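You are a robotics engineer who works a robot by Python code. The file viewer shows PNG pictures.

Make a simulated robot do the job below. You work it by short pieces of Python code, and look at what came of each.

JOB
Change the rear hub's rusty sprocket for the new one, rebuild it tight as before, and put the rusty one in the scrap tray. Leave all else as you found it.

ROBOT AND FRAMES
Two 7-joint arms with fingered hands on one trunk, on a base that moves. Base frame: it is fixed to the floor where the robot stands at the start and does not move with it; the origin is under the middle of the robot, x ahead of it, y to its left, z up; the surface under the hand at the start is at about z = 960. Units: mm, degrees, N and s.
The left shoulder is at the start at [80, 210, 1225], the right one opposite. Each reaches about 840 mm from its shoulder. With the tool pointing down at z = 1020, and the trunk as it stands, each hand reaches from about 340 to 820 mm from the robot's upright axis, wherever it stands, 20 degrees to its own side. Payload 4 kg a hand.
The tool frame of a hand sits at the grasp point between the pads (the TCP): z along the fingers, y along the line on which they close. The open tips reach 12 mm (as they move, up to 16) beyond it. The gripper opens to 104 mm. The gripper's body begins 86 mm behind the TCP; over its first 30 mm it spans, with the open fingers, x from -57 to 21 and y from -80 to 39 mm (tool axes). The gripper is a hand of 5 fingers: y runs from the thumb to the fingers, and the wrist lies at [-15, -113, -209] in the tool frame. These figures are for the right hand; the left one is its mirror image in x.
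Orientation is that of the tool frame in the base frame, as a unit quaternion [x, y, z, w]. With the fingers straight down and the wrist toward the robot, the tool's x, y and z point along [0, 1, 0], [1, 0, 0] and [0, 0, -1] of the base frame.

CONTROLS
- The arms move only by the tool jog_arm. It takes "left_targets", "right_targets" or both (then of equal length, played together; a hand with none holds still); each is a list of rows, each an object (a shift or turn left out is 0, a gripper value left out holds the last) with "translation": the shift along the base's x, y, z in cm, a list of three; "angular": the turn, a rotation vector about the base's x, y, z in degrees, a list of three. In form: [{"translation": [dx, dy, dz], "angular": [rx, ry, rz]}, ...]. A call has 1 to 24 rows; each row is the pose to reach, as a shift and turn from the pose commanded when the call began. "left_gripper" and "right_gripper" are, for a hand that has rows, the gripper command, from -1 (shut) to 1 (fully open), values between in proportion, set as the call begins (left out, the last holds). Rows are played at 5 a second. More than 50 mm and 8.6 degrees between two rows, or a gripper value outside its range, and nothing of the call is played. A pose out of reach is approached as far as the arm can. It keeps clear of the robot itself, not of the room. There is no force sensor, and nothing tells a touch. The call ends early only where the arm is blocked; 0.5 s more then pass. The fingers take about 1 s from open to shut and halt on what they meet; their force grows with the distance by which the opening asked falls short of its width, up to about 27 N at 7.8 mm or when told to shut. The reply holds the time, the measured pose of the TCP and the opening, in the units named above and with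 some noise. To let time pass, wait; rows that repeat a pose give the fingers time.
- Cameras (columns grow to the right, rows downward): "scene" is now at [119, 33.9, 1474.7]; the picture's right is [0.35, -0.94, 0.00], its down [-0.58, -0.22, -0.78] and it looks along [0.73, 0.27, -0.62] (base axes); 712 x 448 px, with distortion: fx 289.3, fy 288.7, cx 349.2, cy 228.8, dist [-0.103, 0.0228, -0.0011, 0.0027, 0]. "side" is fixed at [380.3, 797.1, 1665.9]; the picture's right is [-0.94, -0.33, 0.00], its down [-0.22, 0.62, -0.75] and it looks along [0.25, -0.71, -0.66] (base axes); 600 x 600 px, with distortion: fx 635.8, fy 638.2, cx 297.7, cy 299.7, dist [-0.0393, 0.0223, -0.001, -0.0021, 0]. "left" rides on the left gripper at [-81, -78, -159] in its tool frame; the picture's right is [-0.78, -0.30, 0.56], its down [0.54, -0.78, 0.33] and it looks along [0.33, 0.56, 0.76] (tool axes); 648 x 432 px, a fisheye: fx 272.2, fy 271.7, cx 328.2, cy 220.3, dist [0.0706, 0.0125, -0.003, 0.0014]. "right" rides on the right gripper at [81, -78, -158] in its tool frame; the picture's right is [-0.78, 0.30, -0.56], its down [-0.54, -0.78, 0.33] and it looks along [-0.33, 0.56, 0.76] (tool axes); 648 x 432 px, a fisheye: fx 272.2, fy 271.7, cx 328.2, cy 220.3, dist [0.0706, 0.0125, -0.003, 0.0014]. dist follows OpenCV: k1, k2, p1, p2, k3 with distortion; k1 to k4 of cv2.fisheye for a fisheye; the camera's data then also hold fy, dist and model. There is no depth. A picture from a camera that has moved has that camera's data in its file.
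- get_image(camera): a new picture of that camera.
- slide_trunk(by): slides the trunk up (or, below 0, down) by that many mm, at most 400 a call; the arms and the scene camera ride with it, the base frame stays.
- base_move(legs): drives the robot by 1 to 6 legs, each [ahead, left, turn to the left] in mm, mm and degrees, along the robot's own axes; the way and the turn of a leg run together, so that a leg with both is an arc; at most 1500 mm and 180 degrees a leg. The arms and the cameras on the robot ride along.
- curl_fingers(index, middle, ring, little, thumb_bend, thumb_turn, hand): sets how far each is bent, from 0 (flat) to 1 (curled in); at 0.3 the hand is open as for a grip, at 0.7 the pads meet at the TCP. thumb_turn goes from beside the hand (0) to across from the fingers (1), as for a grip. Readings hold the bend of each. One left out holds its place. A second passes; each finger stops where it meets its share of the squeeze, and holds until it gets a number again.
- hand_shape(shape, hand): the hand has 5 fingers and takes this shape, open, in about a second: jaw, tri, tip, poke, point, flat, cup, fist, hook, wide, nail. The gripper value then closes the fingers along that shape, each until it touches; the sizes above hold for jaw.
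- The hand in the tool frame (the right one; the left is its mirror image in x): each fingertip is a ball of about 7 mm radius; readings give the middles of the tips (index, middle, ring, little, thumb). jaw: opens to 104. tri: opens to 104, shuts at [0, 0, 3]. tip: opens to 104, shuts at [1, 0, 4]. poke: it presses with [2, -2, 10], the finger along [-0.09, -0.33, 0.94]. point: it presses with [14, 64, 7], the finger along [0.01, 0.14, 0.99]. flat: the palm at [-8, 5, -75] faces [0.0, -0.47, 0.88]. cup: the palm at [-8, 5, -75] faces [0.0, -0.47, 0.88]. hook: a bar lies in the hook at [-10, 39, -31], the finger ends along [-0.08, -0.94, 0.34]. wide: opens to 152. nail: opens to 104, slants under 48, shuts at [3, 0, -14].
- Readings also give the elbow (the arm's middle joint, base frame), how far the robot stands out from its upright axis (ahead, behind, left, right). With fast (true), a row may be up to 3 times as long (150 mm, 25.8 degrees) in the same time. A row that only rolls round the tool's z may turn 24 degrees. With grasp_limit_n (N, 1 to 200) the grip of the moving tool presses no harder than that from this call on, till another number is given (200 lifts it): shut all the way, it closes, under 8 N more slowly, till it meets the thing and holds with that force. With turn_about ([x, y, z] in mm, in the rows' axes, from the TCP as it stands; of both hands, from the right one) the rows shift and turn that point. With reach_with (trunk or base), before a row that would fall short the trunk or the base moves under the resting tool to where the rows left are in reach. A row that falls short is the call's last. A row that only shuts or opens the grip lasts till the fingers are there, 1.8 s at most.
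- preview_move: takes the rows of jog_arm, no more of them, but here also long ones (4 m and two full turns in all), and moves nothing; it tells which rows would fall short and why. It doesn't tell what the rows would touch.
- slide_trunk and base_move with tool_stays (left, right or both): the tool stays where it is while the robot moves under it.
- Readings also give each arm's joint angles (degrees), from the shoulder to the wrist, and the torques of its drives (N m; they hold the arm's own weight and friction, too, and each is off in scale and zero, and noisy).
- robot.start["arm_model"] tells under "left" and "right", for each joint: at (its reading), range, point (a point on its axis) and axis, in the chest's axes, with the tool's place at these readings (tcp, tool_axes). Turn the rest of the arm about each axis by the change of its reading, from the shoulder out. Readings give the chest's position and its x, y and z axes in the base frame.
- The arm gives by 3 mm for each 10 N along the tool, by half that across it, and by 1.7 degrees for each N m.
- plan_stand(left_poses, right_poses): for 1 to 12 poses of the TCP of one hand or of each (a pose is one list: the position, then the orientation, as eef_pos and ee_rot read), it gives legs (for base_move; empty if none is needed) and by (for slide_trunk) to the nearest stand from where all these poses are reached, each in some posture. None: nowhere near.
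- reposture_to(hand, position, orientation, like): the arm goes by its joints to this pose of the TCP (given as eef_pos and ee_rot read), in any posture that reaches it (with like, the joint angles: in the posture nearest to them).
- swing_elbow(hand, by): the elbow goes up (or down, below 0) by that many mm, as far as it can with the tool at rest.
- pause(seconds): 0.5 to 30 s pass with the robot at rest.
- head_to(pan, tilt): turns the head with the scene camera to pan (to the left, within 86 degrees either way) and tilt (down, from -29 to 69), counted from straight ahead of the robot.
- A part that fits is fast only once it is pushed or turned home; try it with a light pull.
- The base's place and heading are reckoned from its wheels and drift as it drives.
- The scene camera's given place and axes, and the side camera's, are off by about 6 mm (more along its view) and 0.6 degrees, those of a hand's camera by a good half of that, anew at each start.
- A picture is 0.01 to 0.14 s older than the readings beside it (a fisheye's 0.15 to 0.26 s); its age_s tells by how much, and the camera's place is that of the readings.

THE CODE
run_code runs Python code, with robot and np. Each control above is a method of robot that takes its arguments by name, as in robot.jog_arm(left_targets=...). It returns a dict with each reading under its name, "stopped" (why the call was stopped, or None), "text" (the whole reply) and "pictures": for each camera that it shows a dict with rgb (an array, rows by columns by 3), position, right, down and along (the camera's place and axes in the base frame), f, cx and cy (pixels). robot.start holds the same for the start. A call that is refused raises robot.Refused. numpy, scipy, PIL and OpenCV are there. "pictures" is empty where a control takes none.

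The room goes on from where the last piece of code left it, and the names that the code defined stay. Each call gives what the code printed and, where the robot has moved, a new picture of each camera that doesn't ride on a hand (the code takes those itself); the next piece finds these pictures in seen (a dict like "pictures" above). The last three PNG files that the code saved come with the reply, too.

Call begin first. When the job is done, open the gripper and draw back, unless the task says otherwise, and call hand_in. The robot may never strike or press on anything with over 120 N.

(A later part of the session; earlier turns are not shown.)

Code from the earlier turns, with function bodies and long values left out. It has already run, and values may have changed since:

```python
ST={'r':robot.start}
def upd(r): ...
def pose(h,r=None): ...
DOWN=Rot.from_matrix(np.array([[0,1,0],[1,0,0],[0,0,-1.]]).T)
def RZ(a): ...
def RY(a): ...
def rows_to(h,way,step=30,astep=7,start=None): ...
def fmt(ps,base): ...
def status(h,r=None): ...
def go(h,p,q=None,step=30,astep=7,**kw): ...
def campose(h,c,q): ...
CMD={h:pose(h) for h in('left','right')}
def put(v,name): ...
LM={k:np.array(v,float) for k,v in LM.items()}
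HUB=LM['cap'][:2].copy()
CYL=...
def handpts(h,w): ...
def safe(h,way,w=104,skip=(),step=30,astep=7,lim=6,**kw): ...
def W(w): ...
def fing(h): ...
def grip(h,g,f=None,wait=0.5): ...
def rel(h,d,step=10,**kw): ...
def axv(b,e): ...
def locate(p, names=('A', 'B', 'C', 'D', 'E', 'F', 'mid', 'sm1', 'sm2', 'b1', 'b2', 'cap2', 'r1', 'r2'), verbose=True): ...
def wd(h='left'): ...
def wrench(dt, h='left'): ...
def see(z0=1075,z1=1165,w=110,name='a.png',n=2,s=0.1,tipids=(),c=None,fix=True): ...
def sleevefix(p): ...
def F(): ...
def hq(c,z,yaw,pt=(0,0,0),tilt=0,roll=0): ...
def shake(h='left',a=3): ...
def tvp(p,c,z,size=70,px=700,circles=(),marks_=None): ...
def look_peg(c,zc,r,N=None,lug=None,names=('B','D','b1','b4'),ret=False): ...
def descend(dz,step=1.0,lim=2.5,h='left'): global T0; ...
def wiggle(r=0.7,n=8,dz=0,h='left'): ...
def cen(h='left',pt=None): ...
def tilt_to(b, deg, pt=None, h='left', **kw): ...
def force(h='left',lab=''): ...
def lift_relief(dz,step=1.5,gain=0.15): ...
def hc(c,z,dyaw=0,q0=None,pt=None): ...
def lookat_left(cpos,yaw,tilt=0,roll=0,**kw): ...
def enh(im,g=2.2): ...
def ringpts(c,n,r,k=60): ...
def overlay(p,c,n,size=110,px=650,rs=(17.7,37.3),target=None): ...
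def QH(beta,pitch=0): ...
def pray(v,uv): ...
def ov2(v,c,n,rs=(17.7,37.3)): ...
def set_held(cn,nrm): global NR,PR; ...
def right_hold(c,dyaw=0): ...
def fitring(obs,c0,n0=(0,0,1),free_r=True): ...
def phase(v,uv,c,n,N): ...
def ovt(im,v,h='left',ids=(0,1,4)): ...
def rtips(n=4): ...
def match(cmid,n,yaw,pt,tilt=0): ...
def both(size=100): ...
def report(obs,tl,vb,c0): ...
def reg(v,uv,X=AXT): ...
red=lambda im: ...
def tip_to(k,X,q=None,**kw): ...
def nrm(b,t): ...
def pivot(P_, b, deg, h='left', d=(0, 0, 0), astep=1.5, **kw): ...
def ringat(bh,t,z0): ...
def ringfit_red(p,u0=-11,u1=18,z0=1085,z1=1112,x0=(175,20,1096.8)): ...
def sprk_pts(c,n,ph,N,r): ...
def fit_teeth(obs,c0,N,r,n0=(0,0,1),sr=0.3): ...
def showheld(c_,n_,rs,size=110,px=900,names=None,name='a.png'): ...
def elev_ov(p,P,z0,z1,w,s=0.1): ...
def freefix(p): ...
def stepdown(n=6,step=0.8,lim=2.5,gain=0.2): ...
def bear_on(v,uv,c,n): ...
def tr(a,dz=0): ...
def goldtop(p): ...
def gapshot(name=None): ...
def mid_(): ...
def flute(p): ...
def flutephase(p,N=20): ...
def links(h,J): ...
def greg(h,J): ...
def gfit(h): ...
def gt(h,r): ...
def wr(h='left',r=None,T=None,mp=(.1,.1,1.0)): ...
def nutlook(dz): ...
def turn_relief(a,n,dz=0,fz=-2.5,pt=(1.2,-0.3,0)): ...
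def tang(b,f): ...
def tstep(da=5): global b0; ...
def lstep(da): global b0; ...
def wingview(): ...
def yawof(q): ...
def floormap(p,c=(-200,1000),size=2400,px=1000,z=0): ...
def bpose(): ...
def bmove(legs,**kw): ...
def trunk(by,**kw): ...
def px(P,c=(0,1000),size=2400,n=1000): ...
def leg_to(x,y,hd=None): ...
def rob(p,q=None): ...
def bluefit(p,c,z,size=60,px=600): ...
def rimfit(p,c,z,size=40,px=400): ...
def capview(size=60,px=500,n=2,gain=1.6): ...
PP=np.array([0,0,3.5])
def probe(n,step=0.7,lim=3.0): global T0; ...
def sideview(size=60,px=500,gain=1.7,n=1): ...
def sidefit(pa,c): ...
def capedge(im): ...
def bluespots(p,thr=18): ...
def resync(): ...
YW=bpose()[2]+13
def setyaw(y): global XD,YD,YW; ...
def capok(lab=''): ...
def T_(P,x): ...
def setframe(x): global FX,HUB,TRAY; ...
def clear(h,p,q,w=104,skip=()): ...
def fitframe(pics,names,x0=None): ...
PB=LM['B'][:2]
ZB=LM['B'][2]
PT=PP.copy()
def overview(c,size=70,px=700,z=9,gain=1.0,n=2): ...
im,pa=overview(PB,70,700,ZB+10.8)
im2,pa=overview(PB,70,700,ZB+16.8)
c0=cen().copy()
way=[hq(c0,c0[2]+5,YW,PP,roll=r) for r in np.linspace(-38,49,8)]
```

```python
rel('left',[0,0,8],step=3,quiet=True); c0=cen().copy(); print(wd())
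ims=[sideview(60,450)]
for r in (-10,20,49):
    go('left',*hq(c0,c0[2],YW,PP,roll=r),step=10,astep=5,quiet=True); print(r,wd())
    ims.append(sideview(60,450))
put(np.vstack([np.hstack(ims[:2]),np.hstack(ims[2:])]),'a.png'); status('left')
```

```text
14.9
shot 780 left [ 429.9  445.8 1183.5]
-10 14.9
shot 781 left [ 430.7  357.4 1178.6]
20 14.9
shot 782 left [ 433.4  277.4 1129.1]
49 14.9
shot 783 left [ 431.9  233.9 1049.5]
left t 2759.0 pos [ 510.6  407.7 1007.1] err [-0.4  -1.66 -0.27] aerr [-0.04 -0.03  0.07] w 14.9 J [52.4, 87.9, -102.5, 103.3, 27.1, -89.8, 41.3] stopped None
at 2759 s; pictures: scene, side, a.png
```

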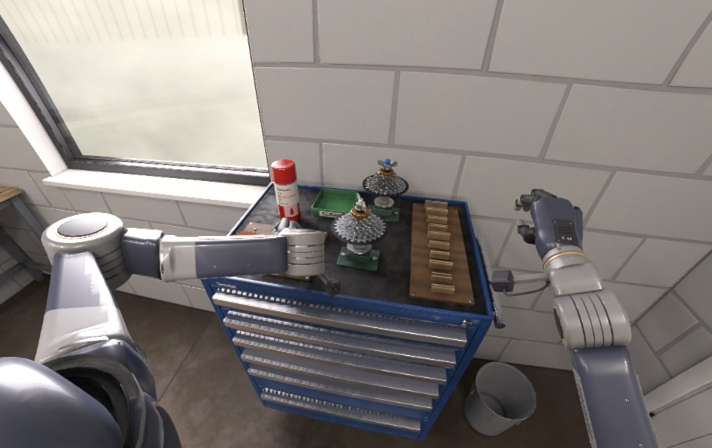

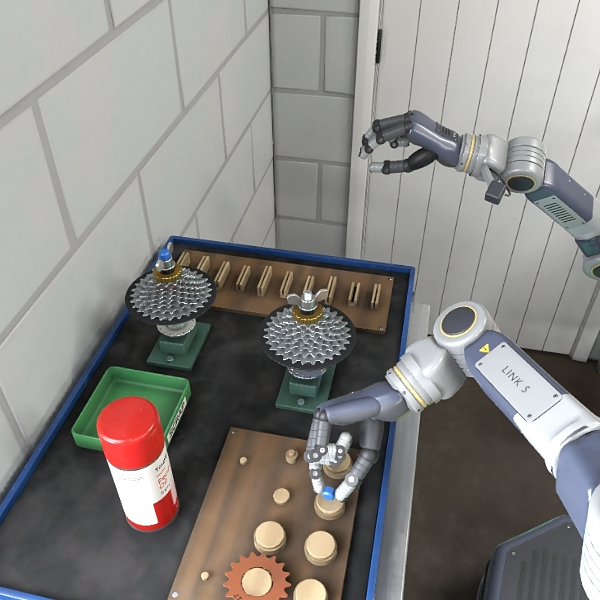

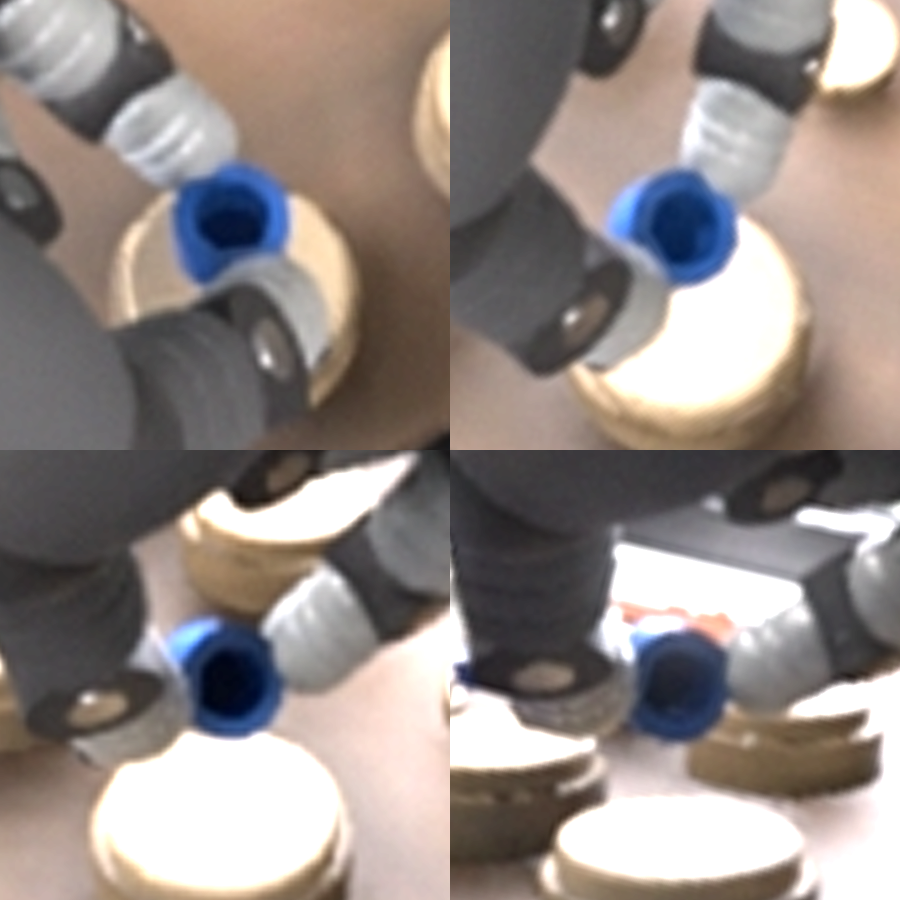

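```python
rel('left',[0,-5,-7],step=3,quiet=True); upd(robot.pause(seconds=0.5))
print(cen(), pose('left')[0]+pose('left')[1].apply(PT))
hit=probe(10,0.7,1.2); print(hit, wd())
put(sideview(60,700,1.2,2),'a.png')
```

```text
[511.   407.   998.07] [511.2  403.64 996.4 ]
  pp z 997.4 true 996.0 [-0.46  0.01  0.41]
  pp z 996.7 true 996.1 [-0.63  0.15  0.34]
  pp z 996.0 true 995.7 [-0.45  0.04  0.23]
  pp z 995.3 true 995.6 [-0.47  0.36 -0.05]
  pp z 994.6 true 995.6 [-0.31  0.27  0.19]
  pp z 993.9 true 992.7 [-0.56  0.07  0.23]
  pp z 993.2 true 992.8 [-0.28  0.35 -0.09]
  pp z 992.5 true 990.9 [-1.17  0.    0.52]
  pp z 991.8 true 992.1 [-0.35 -0.2  -1.54]
True 14.8
shot 784 left [ 430.7  229.  1035.1]
at 2770 s; pictures: scene, side, a.png
```

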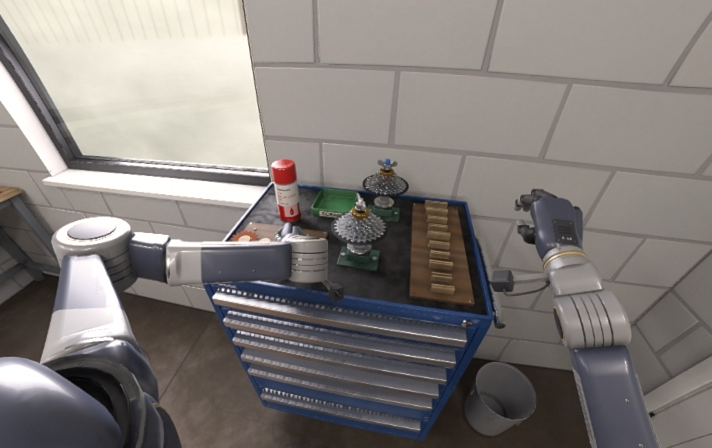

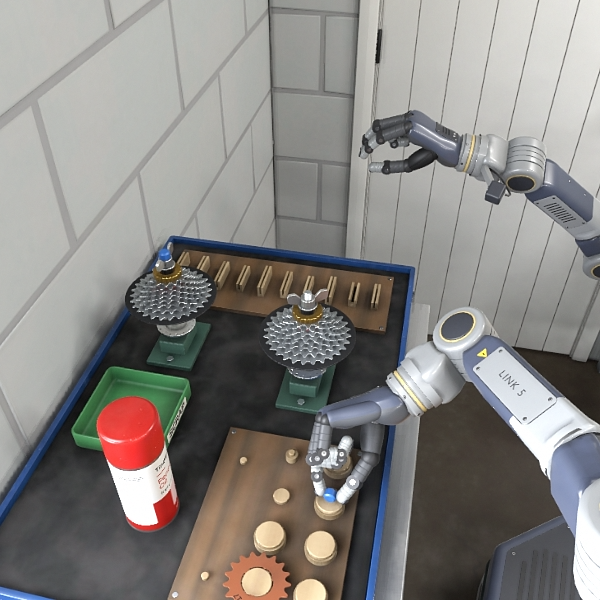

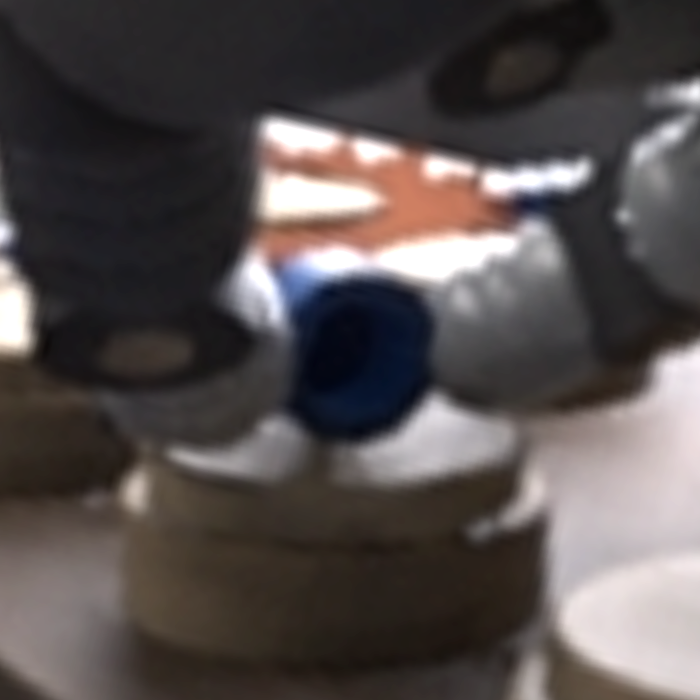

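```python
grip('left',W(19.5),2); a=sideview(60,600,1.3,2)
rel('left',[0,0,1.2],quiet=True)
grip('left',W(24),2); b=sideview(60,600,1.3,2)
put(np.hstack([a,b]),'a.png')
```

```text
w 19.2 tips [[-1.7, 15.4, 4.0], [8.0, -3.9, -47.9], [25.1, -6.8, -56.2], [36.9, -7.8, -62.7], [-0.2, -17.2, 3.5]] bend [0.62, 0.93, 0.95, 0.96, 0.62, 1.0] tq [0.01, 17.86, 6.81, 1.79, -1.3, -0.21, 0.03]
shot 785 left [ 430.9  229.3 1035. ]
w 23.8 tips [[0.6, 18.5, 3.8], [7.3, -3.8, -47.3], [25.1, -6.8, -56.2], [36.9, -7.8, -62.7], [0.1, -20.0, 2.9]] bend [0.6, 0.93, 0.95, 0.96, 0.61, 1.0] tq [0.08, 17.58, 6.92, 1.54, -1.28, -0.19, 0.05]
shot 786 left [ 431.5  229.2 1037.3]
at 2773 s; pictures: scene, side, a.png
```

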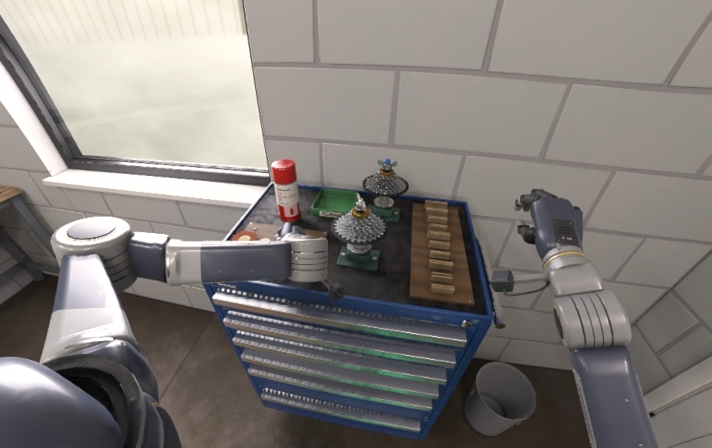

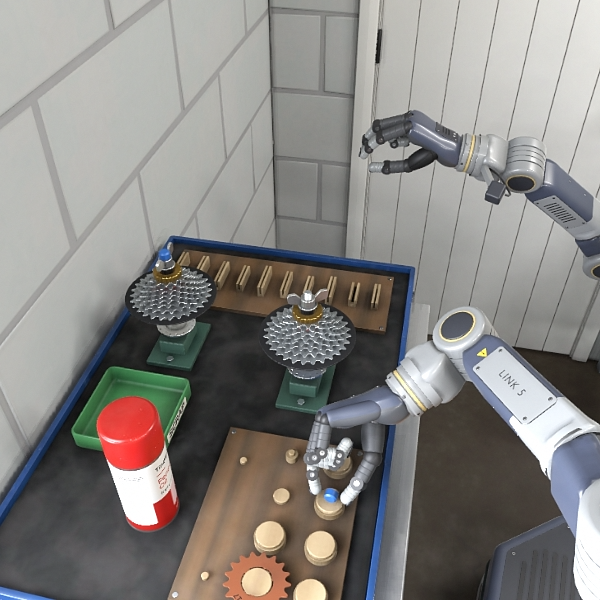

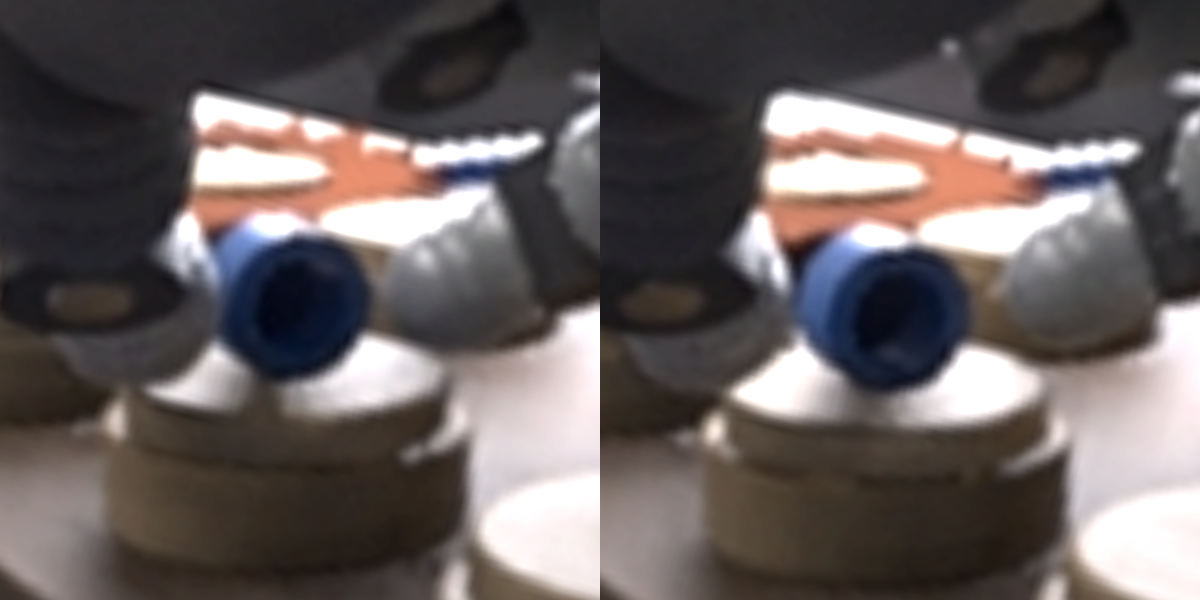

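```python
grip('left',W(28),2)
rel('left',[0,2,2.0],quiet=True); c0=cen().copy(); print(c0)
ims=[]
for r in (20,-10,-38):
    go('left',*hq(c0,c0[2],YW,PP,roll=r),step=10,astep=5,quiet=True); upd(robot.pause(seconds=0.5))
    print(r,pose('left')[0]+pose('left')[1].apply(PT))
    ims.append(overview(PB,70,500,ZB+7.75)[0])
put(np.hstack(ims),'a.png'); status('left')
```

```text
w 27.4 tips [[0.2, 21.3, 4.2], [7.3, -3.8, -47.3], [25.1, -6.8, -56.2], [36.9, -7.8, -62.7], [0.2, -21.6, 3.2]] bend [0.59, 0.93, 0.95, 0.96, 0.59, 1.0] tq [0.24, 17.64, 6.93, 1.65, -1.31, -0.21, 0.04]
[511.   409.   994.97]
20 [510.   405.88 994.51]
shot 787 left [ 431.3  274.  1119.9]
-10 [510.2  404.3  994.95]
shot 788 left [ 431.3  354.8 1168.6]
-38 [511.   406.83 994.45]
shot 789 left [ 432.2  444.  1172.1]
left t 2781.4 pos [511.  409.  997.2] err [ 0.   -2.15 -0.53] aerr [-0.23 -0.08  0.03] w 27.3 J [77.0, 63.9, -69.4, 75.0, 98.3, -67.3, -0.6] stopped None
at 2781 s; pictures: scene, side, a.png
```

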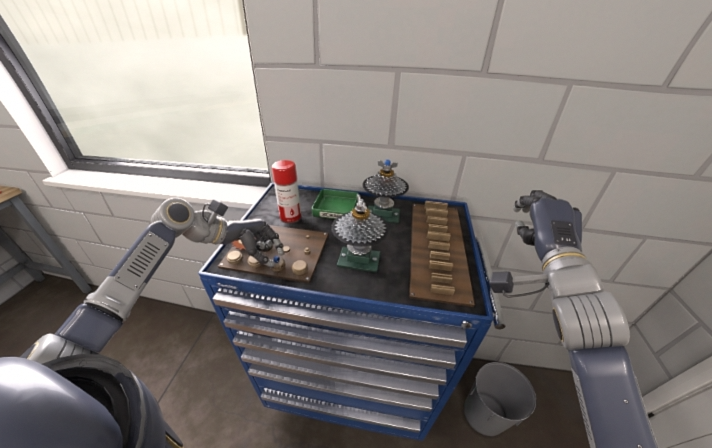

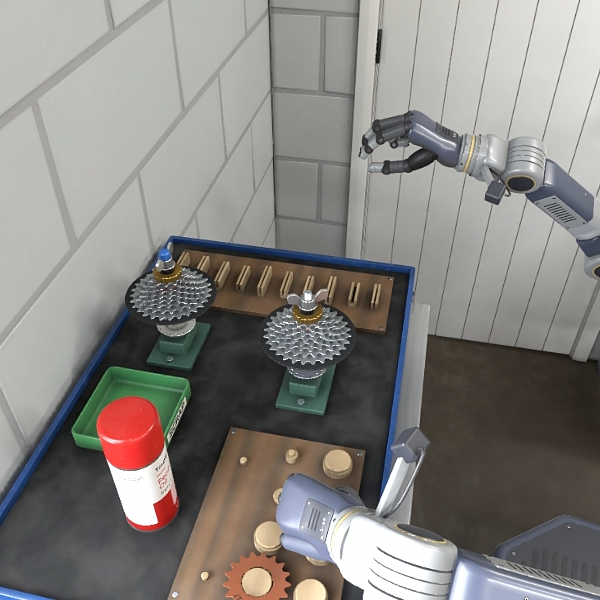

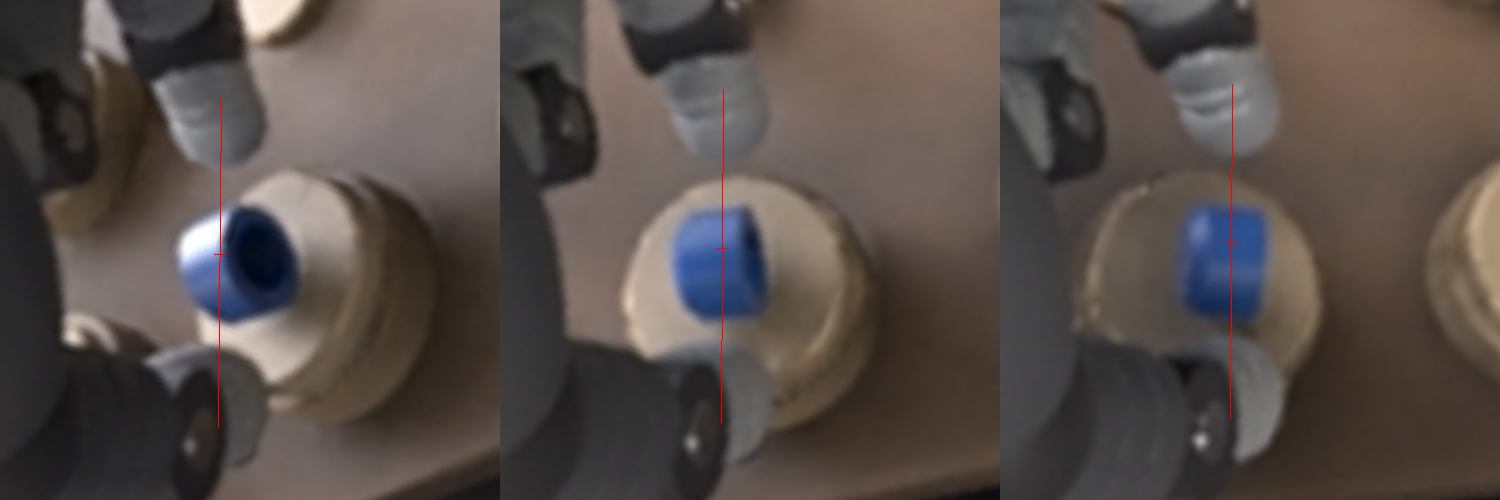

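```python
def truec(n=4):
    P=[]
    for i in range(n):
        upd(robot.pause(seconds=0.5)); P.append(pose('left')[0]+pose('left')[1].apply(PT))
    return np.mean(P,0)
rel('left',[-0.5,0.3,-2.2],quiet=True); print(cen(),truec())
im,pa=overview(PB,50,700,ZB+7.75)
q_,t=locate(ST['a'],('A','C','E','mid','sm1','sm2','b1','b2'))
print('pp by landmarks',t+CMD['left'][1].apply(PT))
put(im,'a.png')
```

```text
[510.5  409.3  992.77] [509.91 406.71 992.65]
shot 790 left [ 431.4  443.1 1171. ]
tcp [511.83 405.84 995.81] minus cmd [ 1.33 -5.61  0.28] rot [-0.22  0.05 -0.1 ] {'A': np.float64(0.2), 'C': np.float64(4.7), 'E': np.float64(11.2), 'mid': np.float64(4.8), 'sm1': np.float64(0.4), 'sm2': np.float64(0.5), 'b1': np.float64(0.1), 'b2': np.float64(0.2)}
pp by landmarks [511.83 403.69 993.06]
at 2784 s; pictures: scene, side, a.png
```

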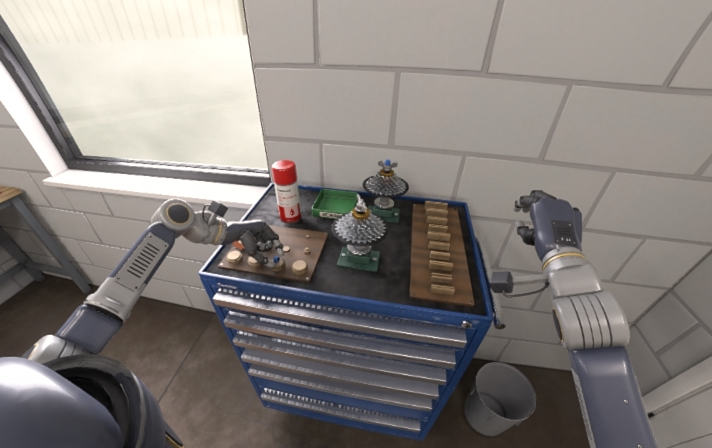

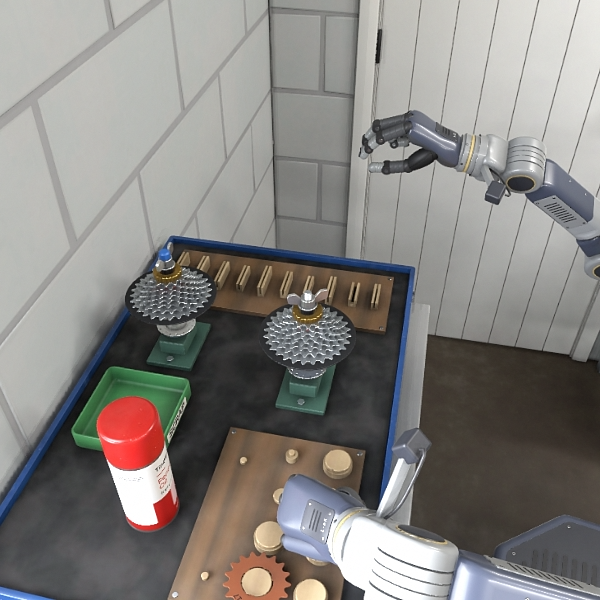

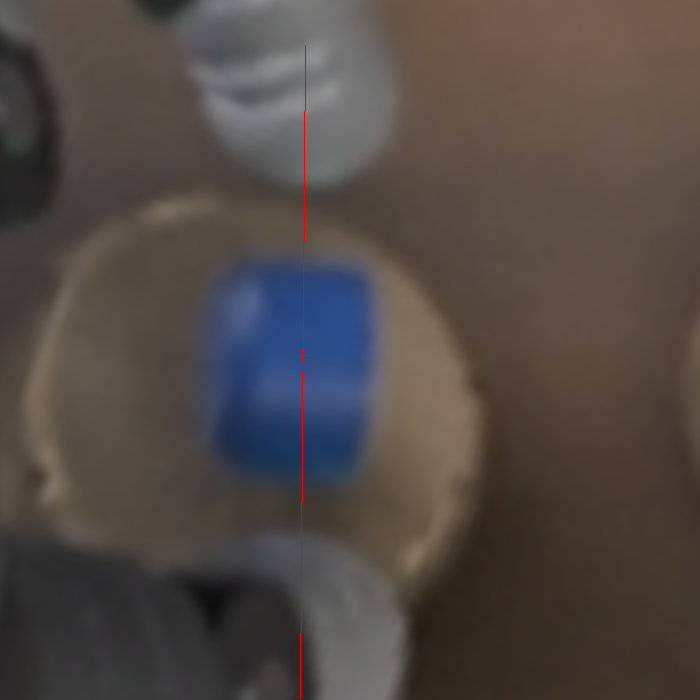

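```python
grip('left',-1,2.5,wait=1.0)
ims=[capview(45,450,2,1.3)]
for k in range(2):
    rel('left',[0,0,2.5],quiet=True); print(wd())
ims.append(capview(45,450,2,1.3)); upd(robot.pause(seconds=4)); ims.append(capview(45,450,2,1.3))
for im in ims: print(capedge(im))
fing('left')
put(np.hstack(ims),'a.png')
```

```text
w 8.7 tips [[-0.4, 10.5, 4.7], [8.4, -2.6, -50.7], [25.1, -6.9, -60.1], [35.6, -8.4, -65.7], [-0.3, -14.8, 2.3]] bend [0.66, 0.96, 0.98, 0.99, 0.65, 1.0] tq [0.08, 18.22, 6.62, 5.05, 0.87, 0.75, -0.09]
shot 791 left [ 431.3  443.2 1171.3]
8.6
8.2
shot 792 left [ 431.8  443.3 1174. ]
shot 793 left [ 431.3  442.8 1174. ]
[ 28.3   16.8   21.05 107.93]
[ 28.    16.8   21.14 107.65]
[ 27.8   16.9   21.45 103.77]
w 7.9 tips [[-0.4, 10.5, 4.7], [8.2, -2.8, -52.7], [25.1, -6.9, -60.1], [35.6, -8.4, -65.7], [-0.3, -14.8, 2.3]] bend [0.65, 0.96, 0.98, 0.99, 0.64, 1.0] tq [0.07, 18.48, 7.36, 5.14, 0.95, 0.84, -0.06]
at 2792 s; pictures: scene, side, a.png
```

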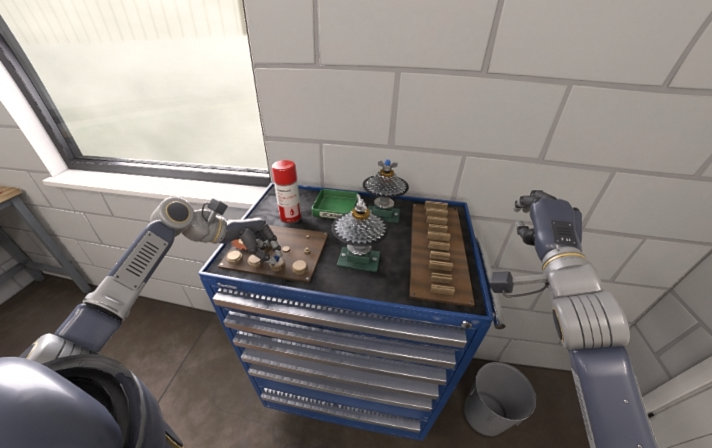

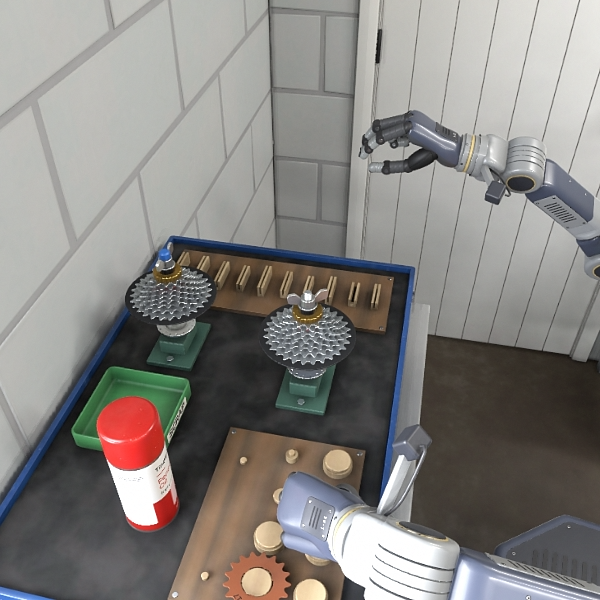

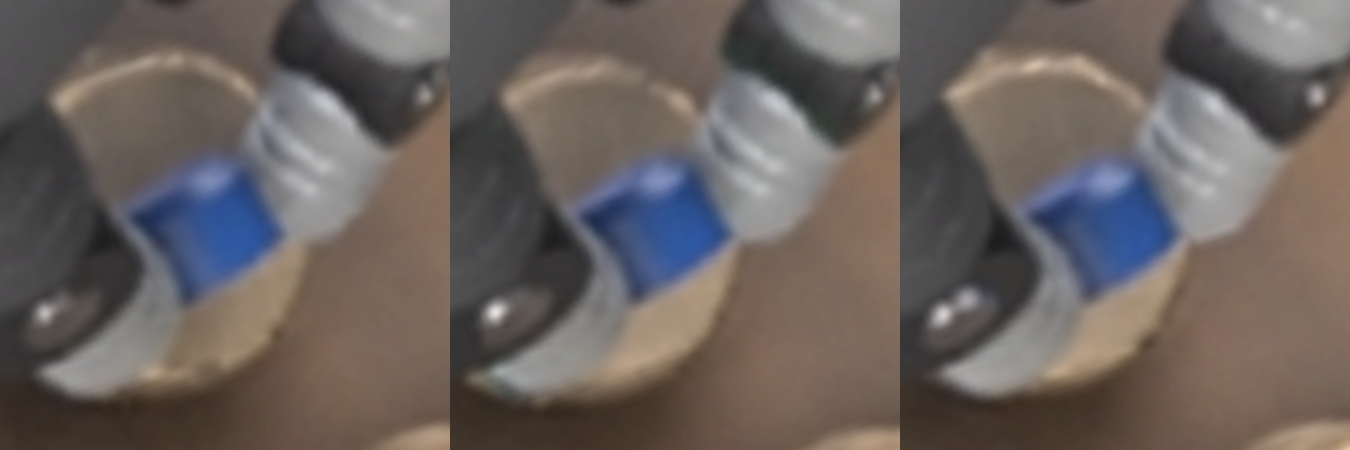

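```python
rel('left',[0,0,-4],quiet=True); print(truec(2))
hit=probe(5,0.6,1.0); print(hit,wd())
ims=[capview(45,450,2,1.3)]
grip('left',W(15),1.5); ims.append(capview(45,450,2,1.3))
grip('left',W(20),1.5); ims.append(capview(45,450,2,1.3))
put(np.hstack(ims),'a.png')
```

```text
[508.31 405.94 993.15]
  pp z 993.2 true 992.7 [ 0.5   0.56 -1.64]
True 8.4
shot 794 left [ 431.6  443.9 1171.1]
w 15.1 tips [[-0.2, 13.8, 3.7], [8.5, -3.8, -47.3], [24.9, -6.9, -56.1], [35.3, -7.6, -61.3], [0.1, -15.8, 2.6]] bend [0.64, 0.93, 0.95, 0.96, 0.65, 1.0] tq [0.31, 18.39, 7.19, 5.13, 0.95, 0.81, -0.04]
shot 795 left [ 432.1  443.6 1171.1]
w 19.8 tips [[-0.9, 17.1, 4.5], [8.5, -3.8, -47.3], [24.9, -6.9, -56.1], [35.3, -7.6, -61.3], [0.0, -18.5, 3.0]] bend [0.62, 0.93, 0.95, 0.96, 0.64, 1.0] tq [-0.11, 18.51, 7.23, 5.21, 0.99, 0.83, -0.02]
shot 796 left [ 432.1  443.6 1171.1]
at 2798 s; pictures: scene, side, a.png
```

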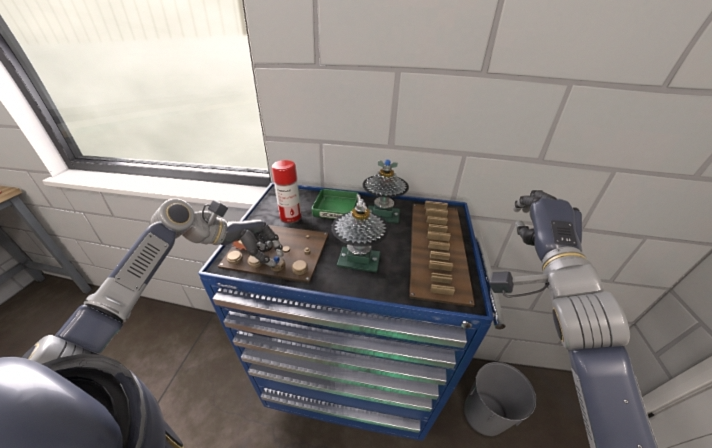

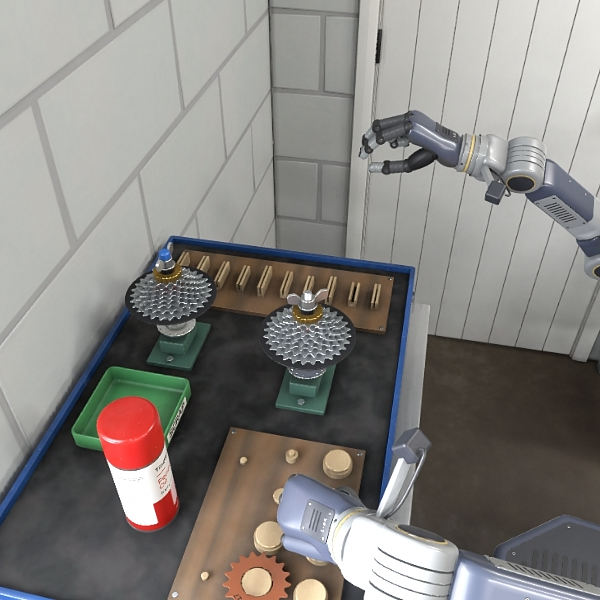

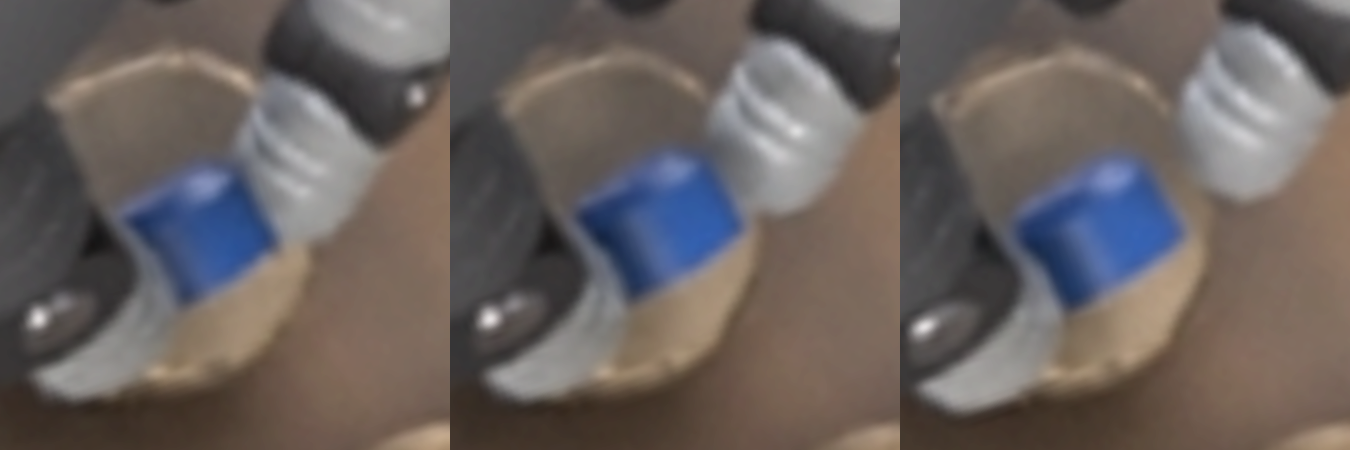

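```python
print(truec(2))
grip('left',W(12.5),2,wait=1.0)
ims=[capview(45,450,2,1.3)]
for k in range(3):
    rel('left',[0,0,2.5],quiet=True); print(wd())
ims.append(capview(45,450,2,1.3)); upd(robot.pause(seconds=5)); ims.append(capview(45,450,2,1.3))
for im in ims: print(capedge(im))
fing('left'); print(truec(2))
put(np.hstack(ims),'a.png')
```

```text
[510.11 405.94 993.55]
w 10.6 tips [[0.0, 13.0, 4.5], [9.7, -3.5, -50.2], [24.7, -7.1, -58.7], [35.8, -7.8, -63.7], [-1.0, -14.7, 2.7]] bend [0.64, 0.95, 0.97, 0.98, 0.66, 1.0] tq [0.15, 18.48, 6.92, 4.93, 0.86, 0.8, -0.09]
shot 797 left [ 432.   443.6 1171.3]
11.9
10.8
9.9
shot 798 left [ 431.3  443.7 1176.5]
shot 799 left [ 431.3  443.6 1176.4]
[ 27.    15.3   22.45 115.98]
[ 26.6   15.4   22.67 115.26]
[ 26.6   15.4   22.39 117.71]
w 9.9 tips [[-0.5, 14.2, 5.4], [8.9, -4.3, -47.8], [24.6, -7.3, -56.6], [36.2, -8.0, -62.5], [-1.0, -14.7, 2.7]] bend [0.63, 0.94, 0.96, 0.97, 0.66, 1.0] tq [0.18, 18.37, 7.01, 5.12, 0.95, 0.86, -0.07]
[509.61 407.34 999.55]
at 2809 s; pictures: scene, side, a.png
```

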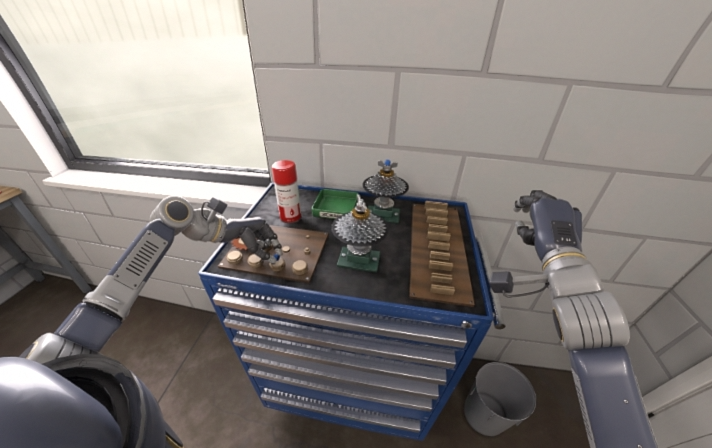

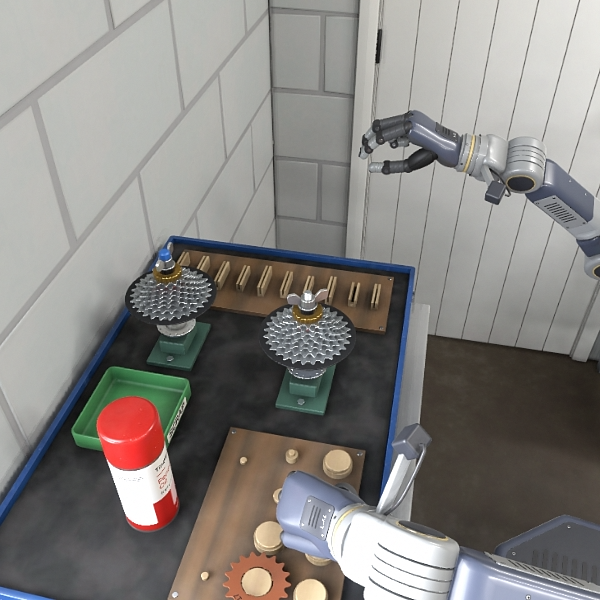

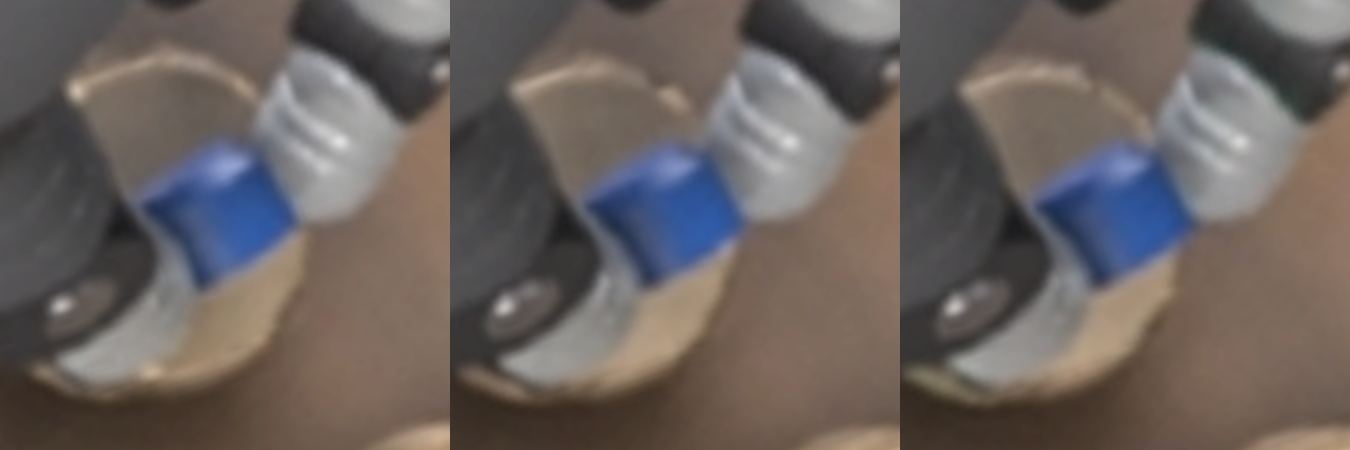

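```python
rel('left',[0,0,5],step=3,quiet=True); c0=cen().copy(); print(c0,wd())
ims=[]
for r in (-10,20,49):
    go('left',*hq(c0,c0[2],YW,PP,roll=r),step=10,astep=5,quiet=True); print(r,wd())
    ims.append(capview(45,450,2,1.3)); print(capedge(ims[-1]))
sv=sideview(60,900,1.4,3)
put(np.hstack([np.vstack(ims[1:]),sv]),'a.png'); status('left'); fing('left')
```

```text
[ 510.5   409.3  1005.67] 9.9
-10 9.9
shot 800 left [ 431.3  355.7 1179.1]
[ 26.8   14.8   21.47 127.68]
20 9.9
shot 801 left [ 430.1  275.4 1129.6]
[25.3  15.   23.36 79.44]
49 9.9
shot 802 left [ 430.5  230.4 1050.5]
[21.5  18.7  16.91  9.82]
shot 803 left [ 430.5  230.4 1050.5]
left t 2814.7 pos [ 509.1  403.1 1008. ] err [-1.4  -3.56  0.03] aerr [ 0.04  0.39 -0.27] w 9.9 J [51.7, 89.2, -103.6, 103.4, 28.5, -89.6, 42.6] stopped None
w 9.9 tips [[-0.5, 14.2, 5.4], [8.9, -4.3, -47.8], [24.6, -7.3, -56.6], [36.2, -8.0, -62.5], [-1.0, -14.7, 2.7]] bend [0.63, 0.94, 0.96, 0.97, 0.66, 1.0] tq [0.05, 17.75, 6.63, 0.91, -1.41, -0.31, 0.03]
at 2815 s; pictures: scene, side, a.png
```

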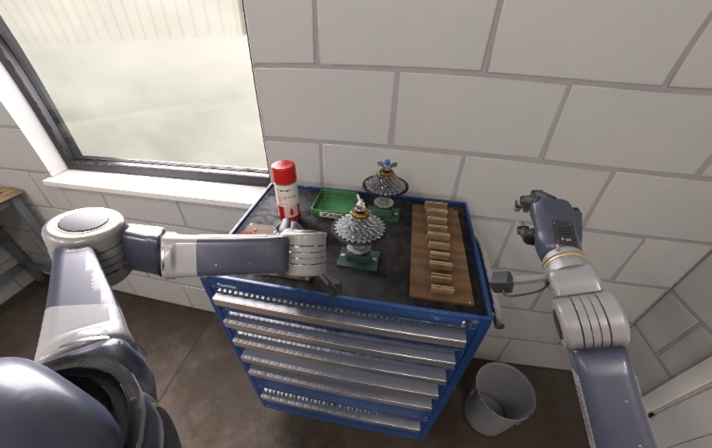

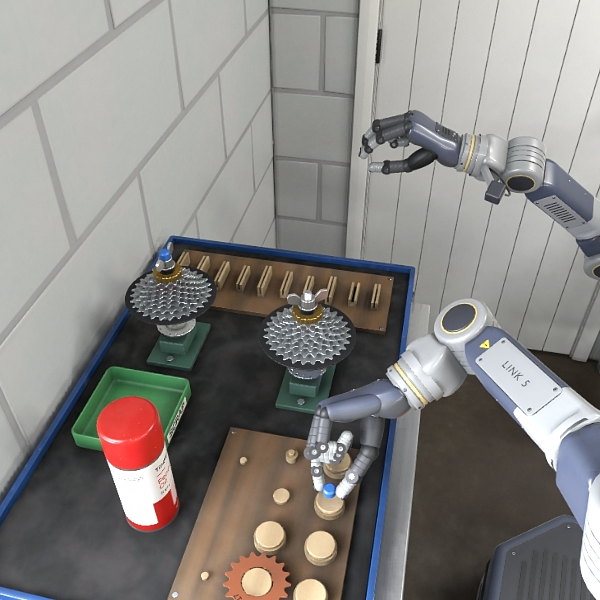

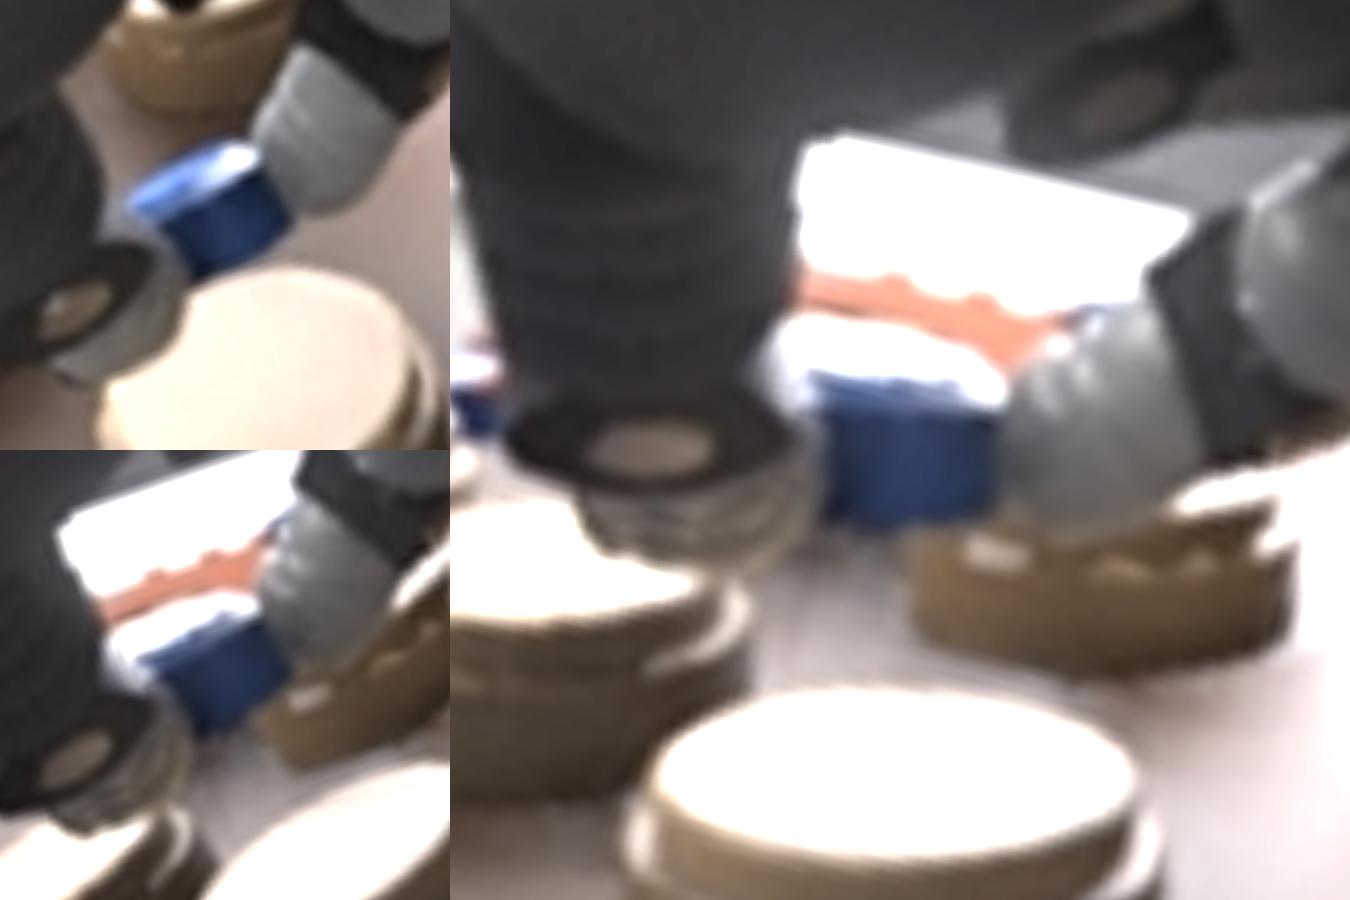

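```python
def obspose(z,b,D=118):
    c=HUB+D*axv(b,0)[:2]; q=RZ(b-203)*RY(-60)*DOWN; return campose('right',(c[0],c[1],z),q),q
def hh(L,wl,R,wr_=15):
    a=handpts('left',wl); b=handpts('right',wr_); A=L[0]+L[1].apply(a[:,:3]); B=R[0]+R[1].apply(b[:,:3])
    return (np.linalg.norm(A[:,None]-B[None],axis=2)-a[:,3,None]-b[None,:,3]).min()
for yw in (-45,-60,-75):
    L=hq(HUB,1146,yw,PP,roll=52)
    way=[hq(c0,1060,0,PP,roll=52),hq([530,380],1175,yw/2,PP,roll=52),hq(HUB,1175,yw,PP,roll=52),L]
    t=robot.preview_move(left_targets=fmt(rows_to('left',way,40,8),CMD['left']))['text']
    print(yw,t[:200],{k:round(float(v),1) for k,v in clear('left',*L,15).items() if v<20})
    for b in (235,250,265):
        for D_ in (118,140):
            R=obspose(1140,b,D_); print('   ',b,D_,'hh',round(hh(L,15,R),1),{k:round(float(v),1) for k,v in clear('right',*R,15).items() if v<30})
for b in (235,250,265):
    R=obspose(1140,b,125); print(b,R[0],robot.preview_move(right_targets=fmt(rows_to('right',[R],40,8),CMD['right']))['text'][:200])
```

```text
-45 every row is in reach
left fingertips at the last pose, as now bent (base frame): [[617.0, 215.0, 1145.0], [579.0, 202.0, 1185.0], [579.0, 207.0, 1202.0], [579.0, 209.0, 1215.0], [596.0, 234.0, 1146.0 {'hub2': -14.8}
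    235 118 hh 26.9 {}
    235 140 hh 37.8 {}
    250 118 hh 20.3 {'far2': 28.4}
    250 140 hh 36.8 {}
    265 118 hh 23.6 {'far2': 1.6}
    265 140 hh 40.4 {'far2': 12.4}
-60 every row is in reach
left fingertips at the last pose, as now bent (base frame): [[614.0, 213.0, 1145.0], [574.0, 210.0, 1185.0], [575.0, 214.0, 1202.0], [576.0, 216.0, 1215.0], [599.0, 236.0, 1146.0 {'hub2': -14.8}
    235 118 hh 20.3 {}
    235 140 hh 36.8 {}
    250 118 hh 23.6 {'far2': 28.4}
    250 140 hh 40.4 {}
    265 118 hh 27.3 {'far2': 1.6}
    265 140 hh 47.5 {'far2': 12.4}
-75 every row is in reach
left fingertips at the last pose, as now bent (base frame): [[611.0, 211.0, 1145.0], [571.0, 219.0, 1185.0], [574.0, 223.0, 1202.0], [575.0, 224.0, 1215.0], [602.0, 238.0, 1146.0 {'hub2': -14.8}
    235 118 hh 23.6 {}
    235 140 hh 40.4 {}
    250 118 hh 27.3 {'far2': 28.4}
    250 140 hh 47.5 {}
    265 118 hh 37.4 {'far2': 1.6}
    265 140 hh 56.9 {'far2': 12.4}
235 [ 727.08  149.17 1128.55] every row is in reach
right fingertips at the last pose, as now bent (base frame): [[731.0, 162.0, 1138.0], [740.0, 147.0, 1138.0], [697.0, 100.0, 1149.0], [697.0, 87.0, 1151.0], [722.0, 145.0, 1113.0
250 [ 743.15  182.97 1128.55] every row is in reach
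right fingertips at the last pose, as now bent (base frame): [[744.0, 196.0, 1138.0], [756.0, 184.0, 1138.0], [727.0, 128.0, 1149.0], [730.0, 115.0, 1151.0], [739.0, 178.0, 1113.
265 [ 749.91  219.78 1128.55] right hand would fall short: row 9 (row 9: joint 4 at its end (1 is at the shoulder); short by 23.0 mm and 4.0 degrees; no clear posture reaches the last pose from here; it does with the base 100.0 mm
at 2815 s; pictures: scene, side
```

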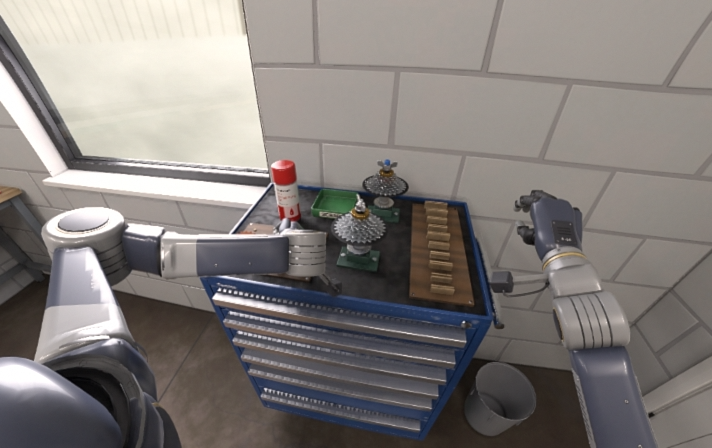

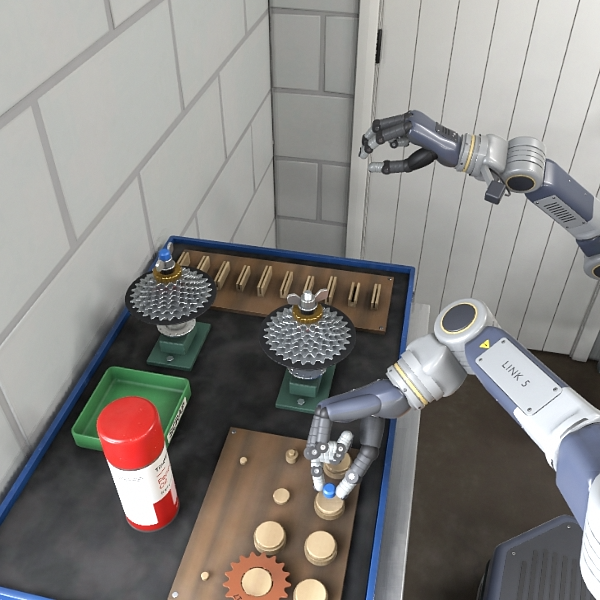

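```python
R=obspose(1141,248,125)
safe('right',[(R[0]+[-20,-40,25],R[1]),R],15,lim=15,quiet=True); upd(robot.pause(seconds=1)); status('right')
im=see(1110,1165,70,None,3,0.08,fix=False)
sv=sideview(55,im.shape[0],1.4,3)
put(np.hstack([im,sv]),'a.png'); fing('left')
```

```text
right t 2818.4 pos [ 743.5  179.9 1126.2] err [ 1.98  1.66 -3.35] aerr [0.02 0.16 0.29] w 15.6 J [0.2, 78.2, -83.2, 35.9, 38.9, 16.1, 38.8] stopped None
shot 804 right [ 560.2  113.5 1139. ]
shot 805 left [ 430.7  233.  1051.9]
w 9.9 tips [[-0.5, 14.2, 5.4], [8.9, -4.3, -47.8], [24.6, -7.3, -56.6], [36.2, -8.0, -62.5], [-1.0, -14.7, 2.7]] bend [0.63, 0.94, 0.96, 0.97, 0.66, 1.0] tq [0.09, 17.67, 6.96, 1.35, -1.31, -0.21, 0.06]
at 2818 s; pictures: scene, side, a.png
```

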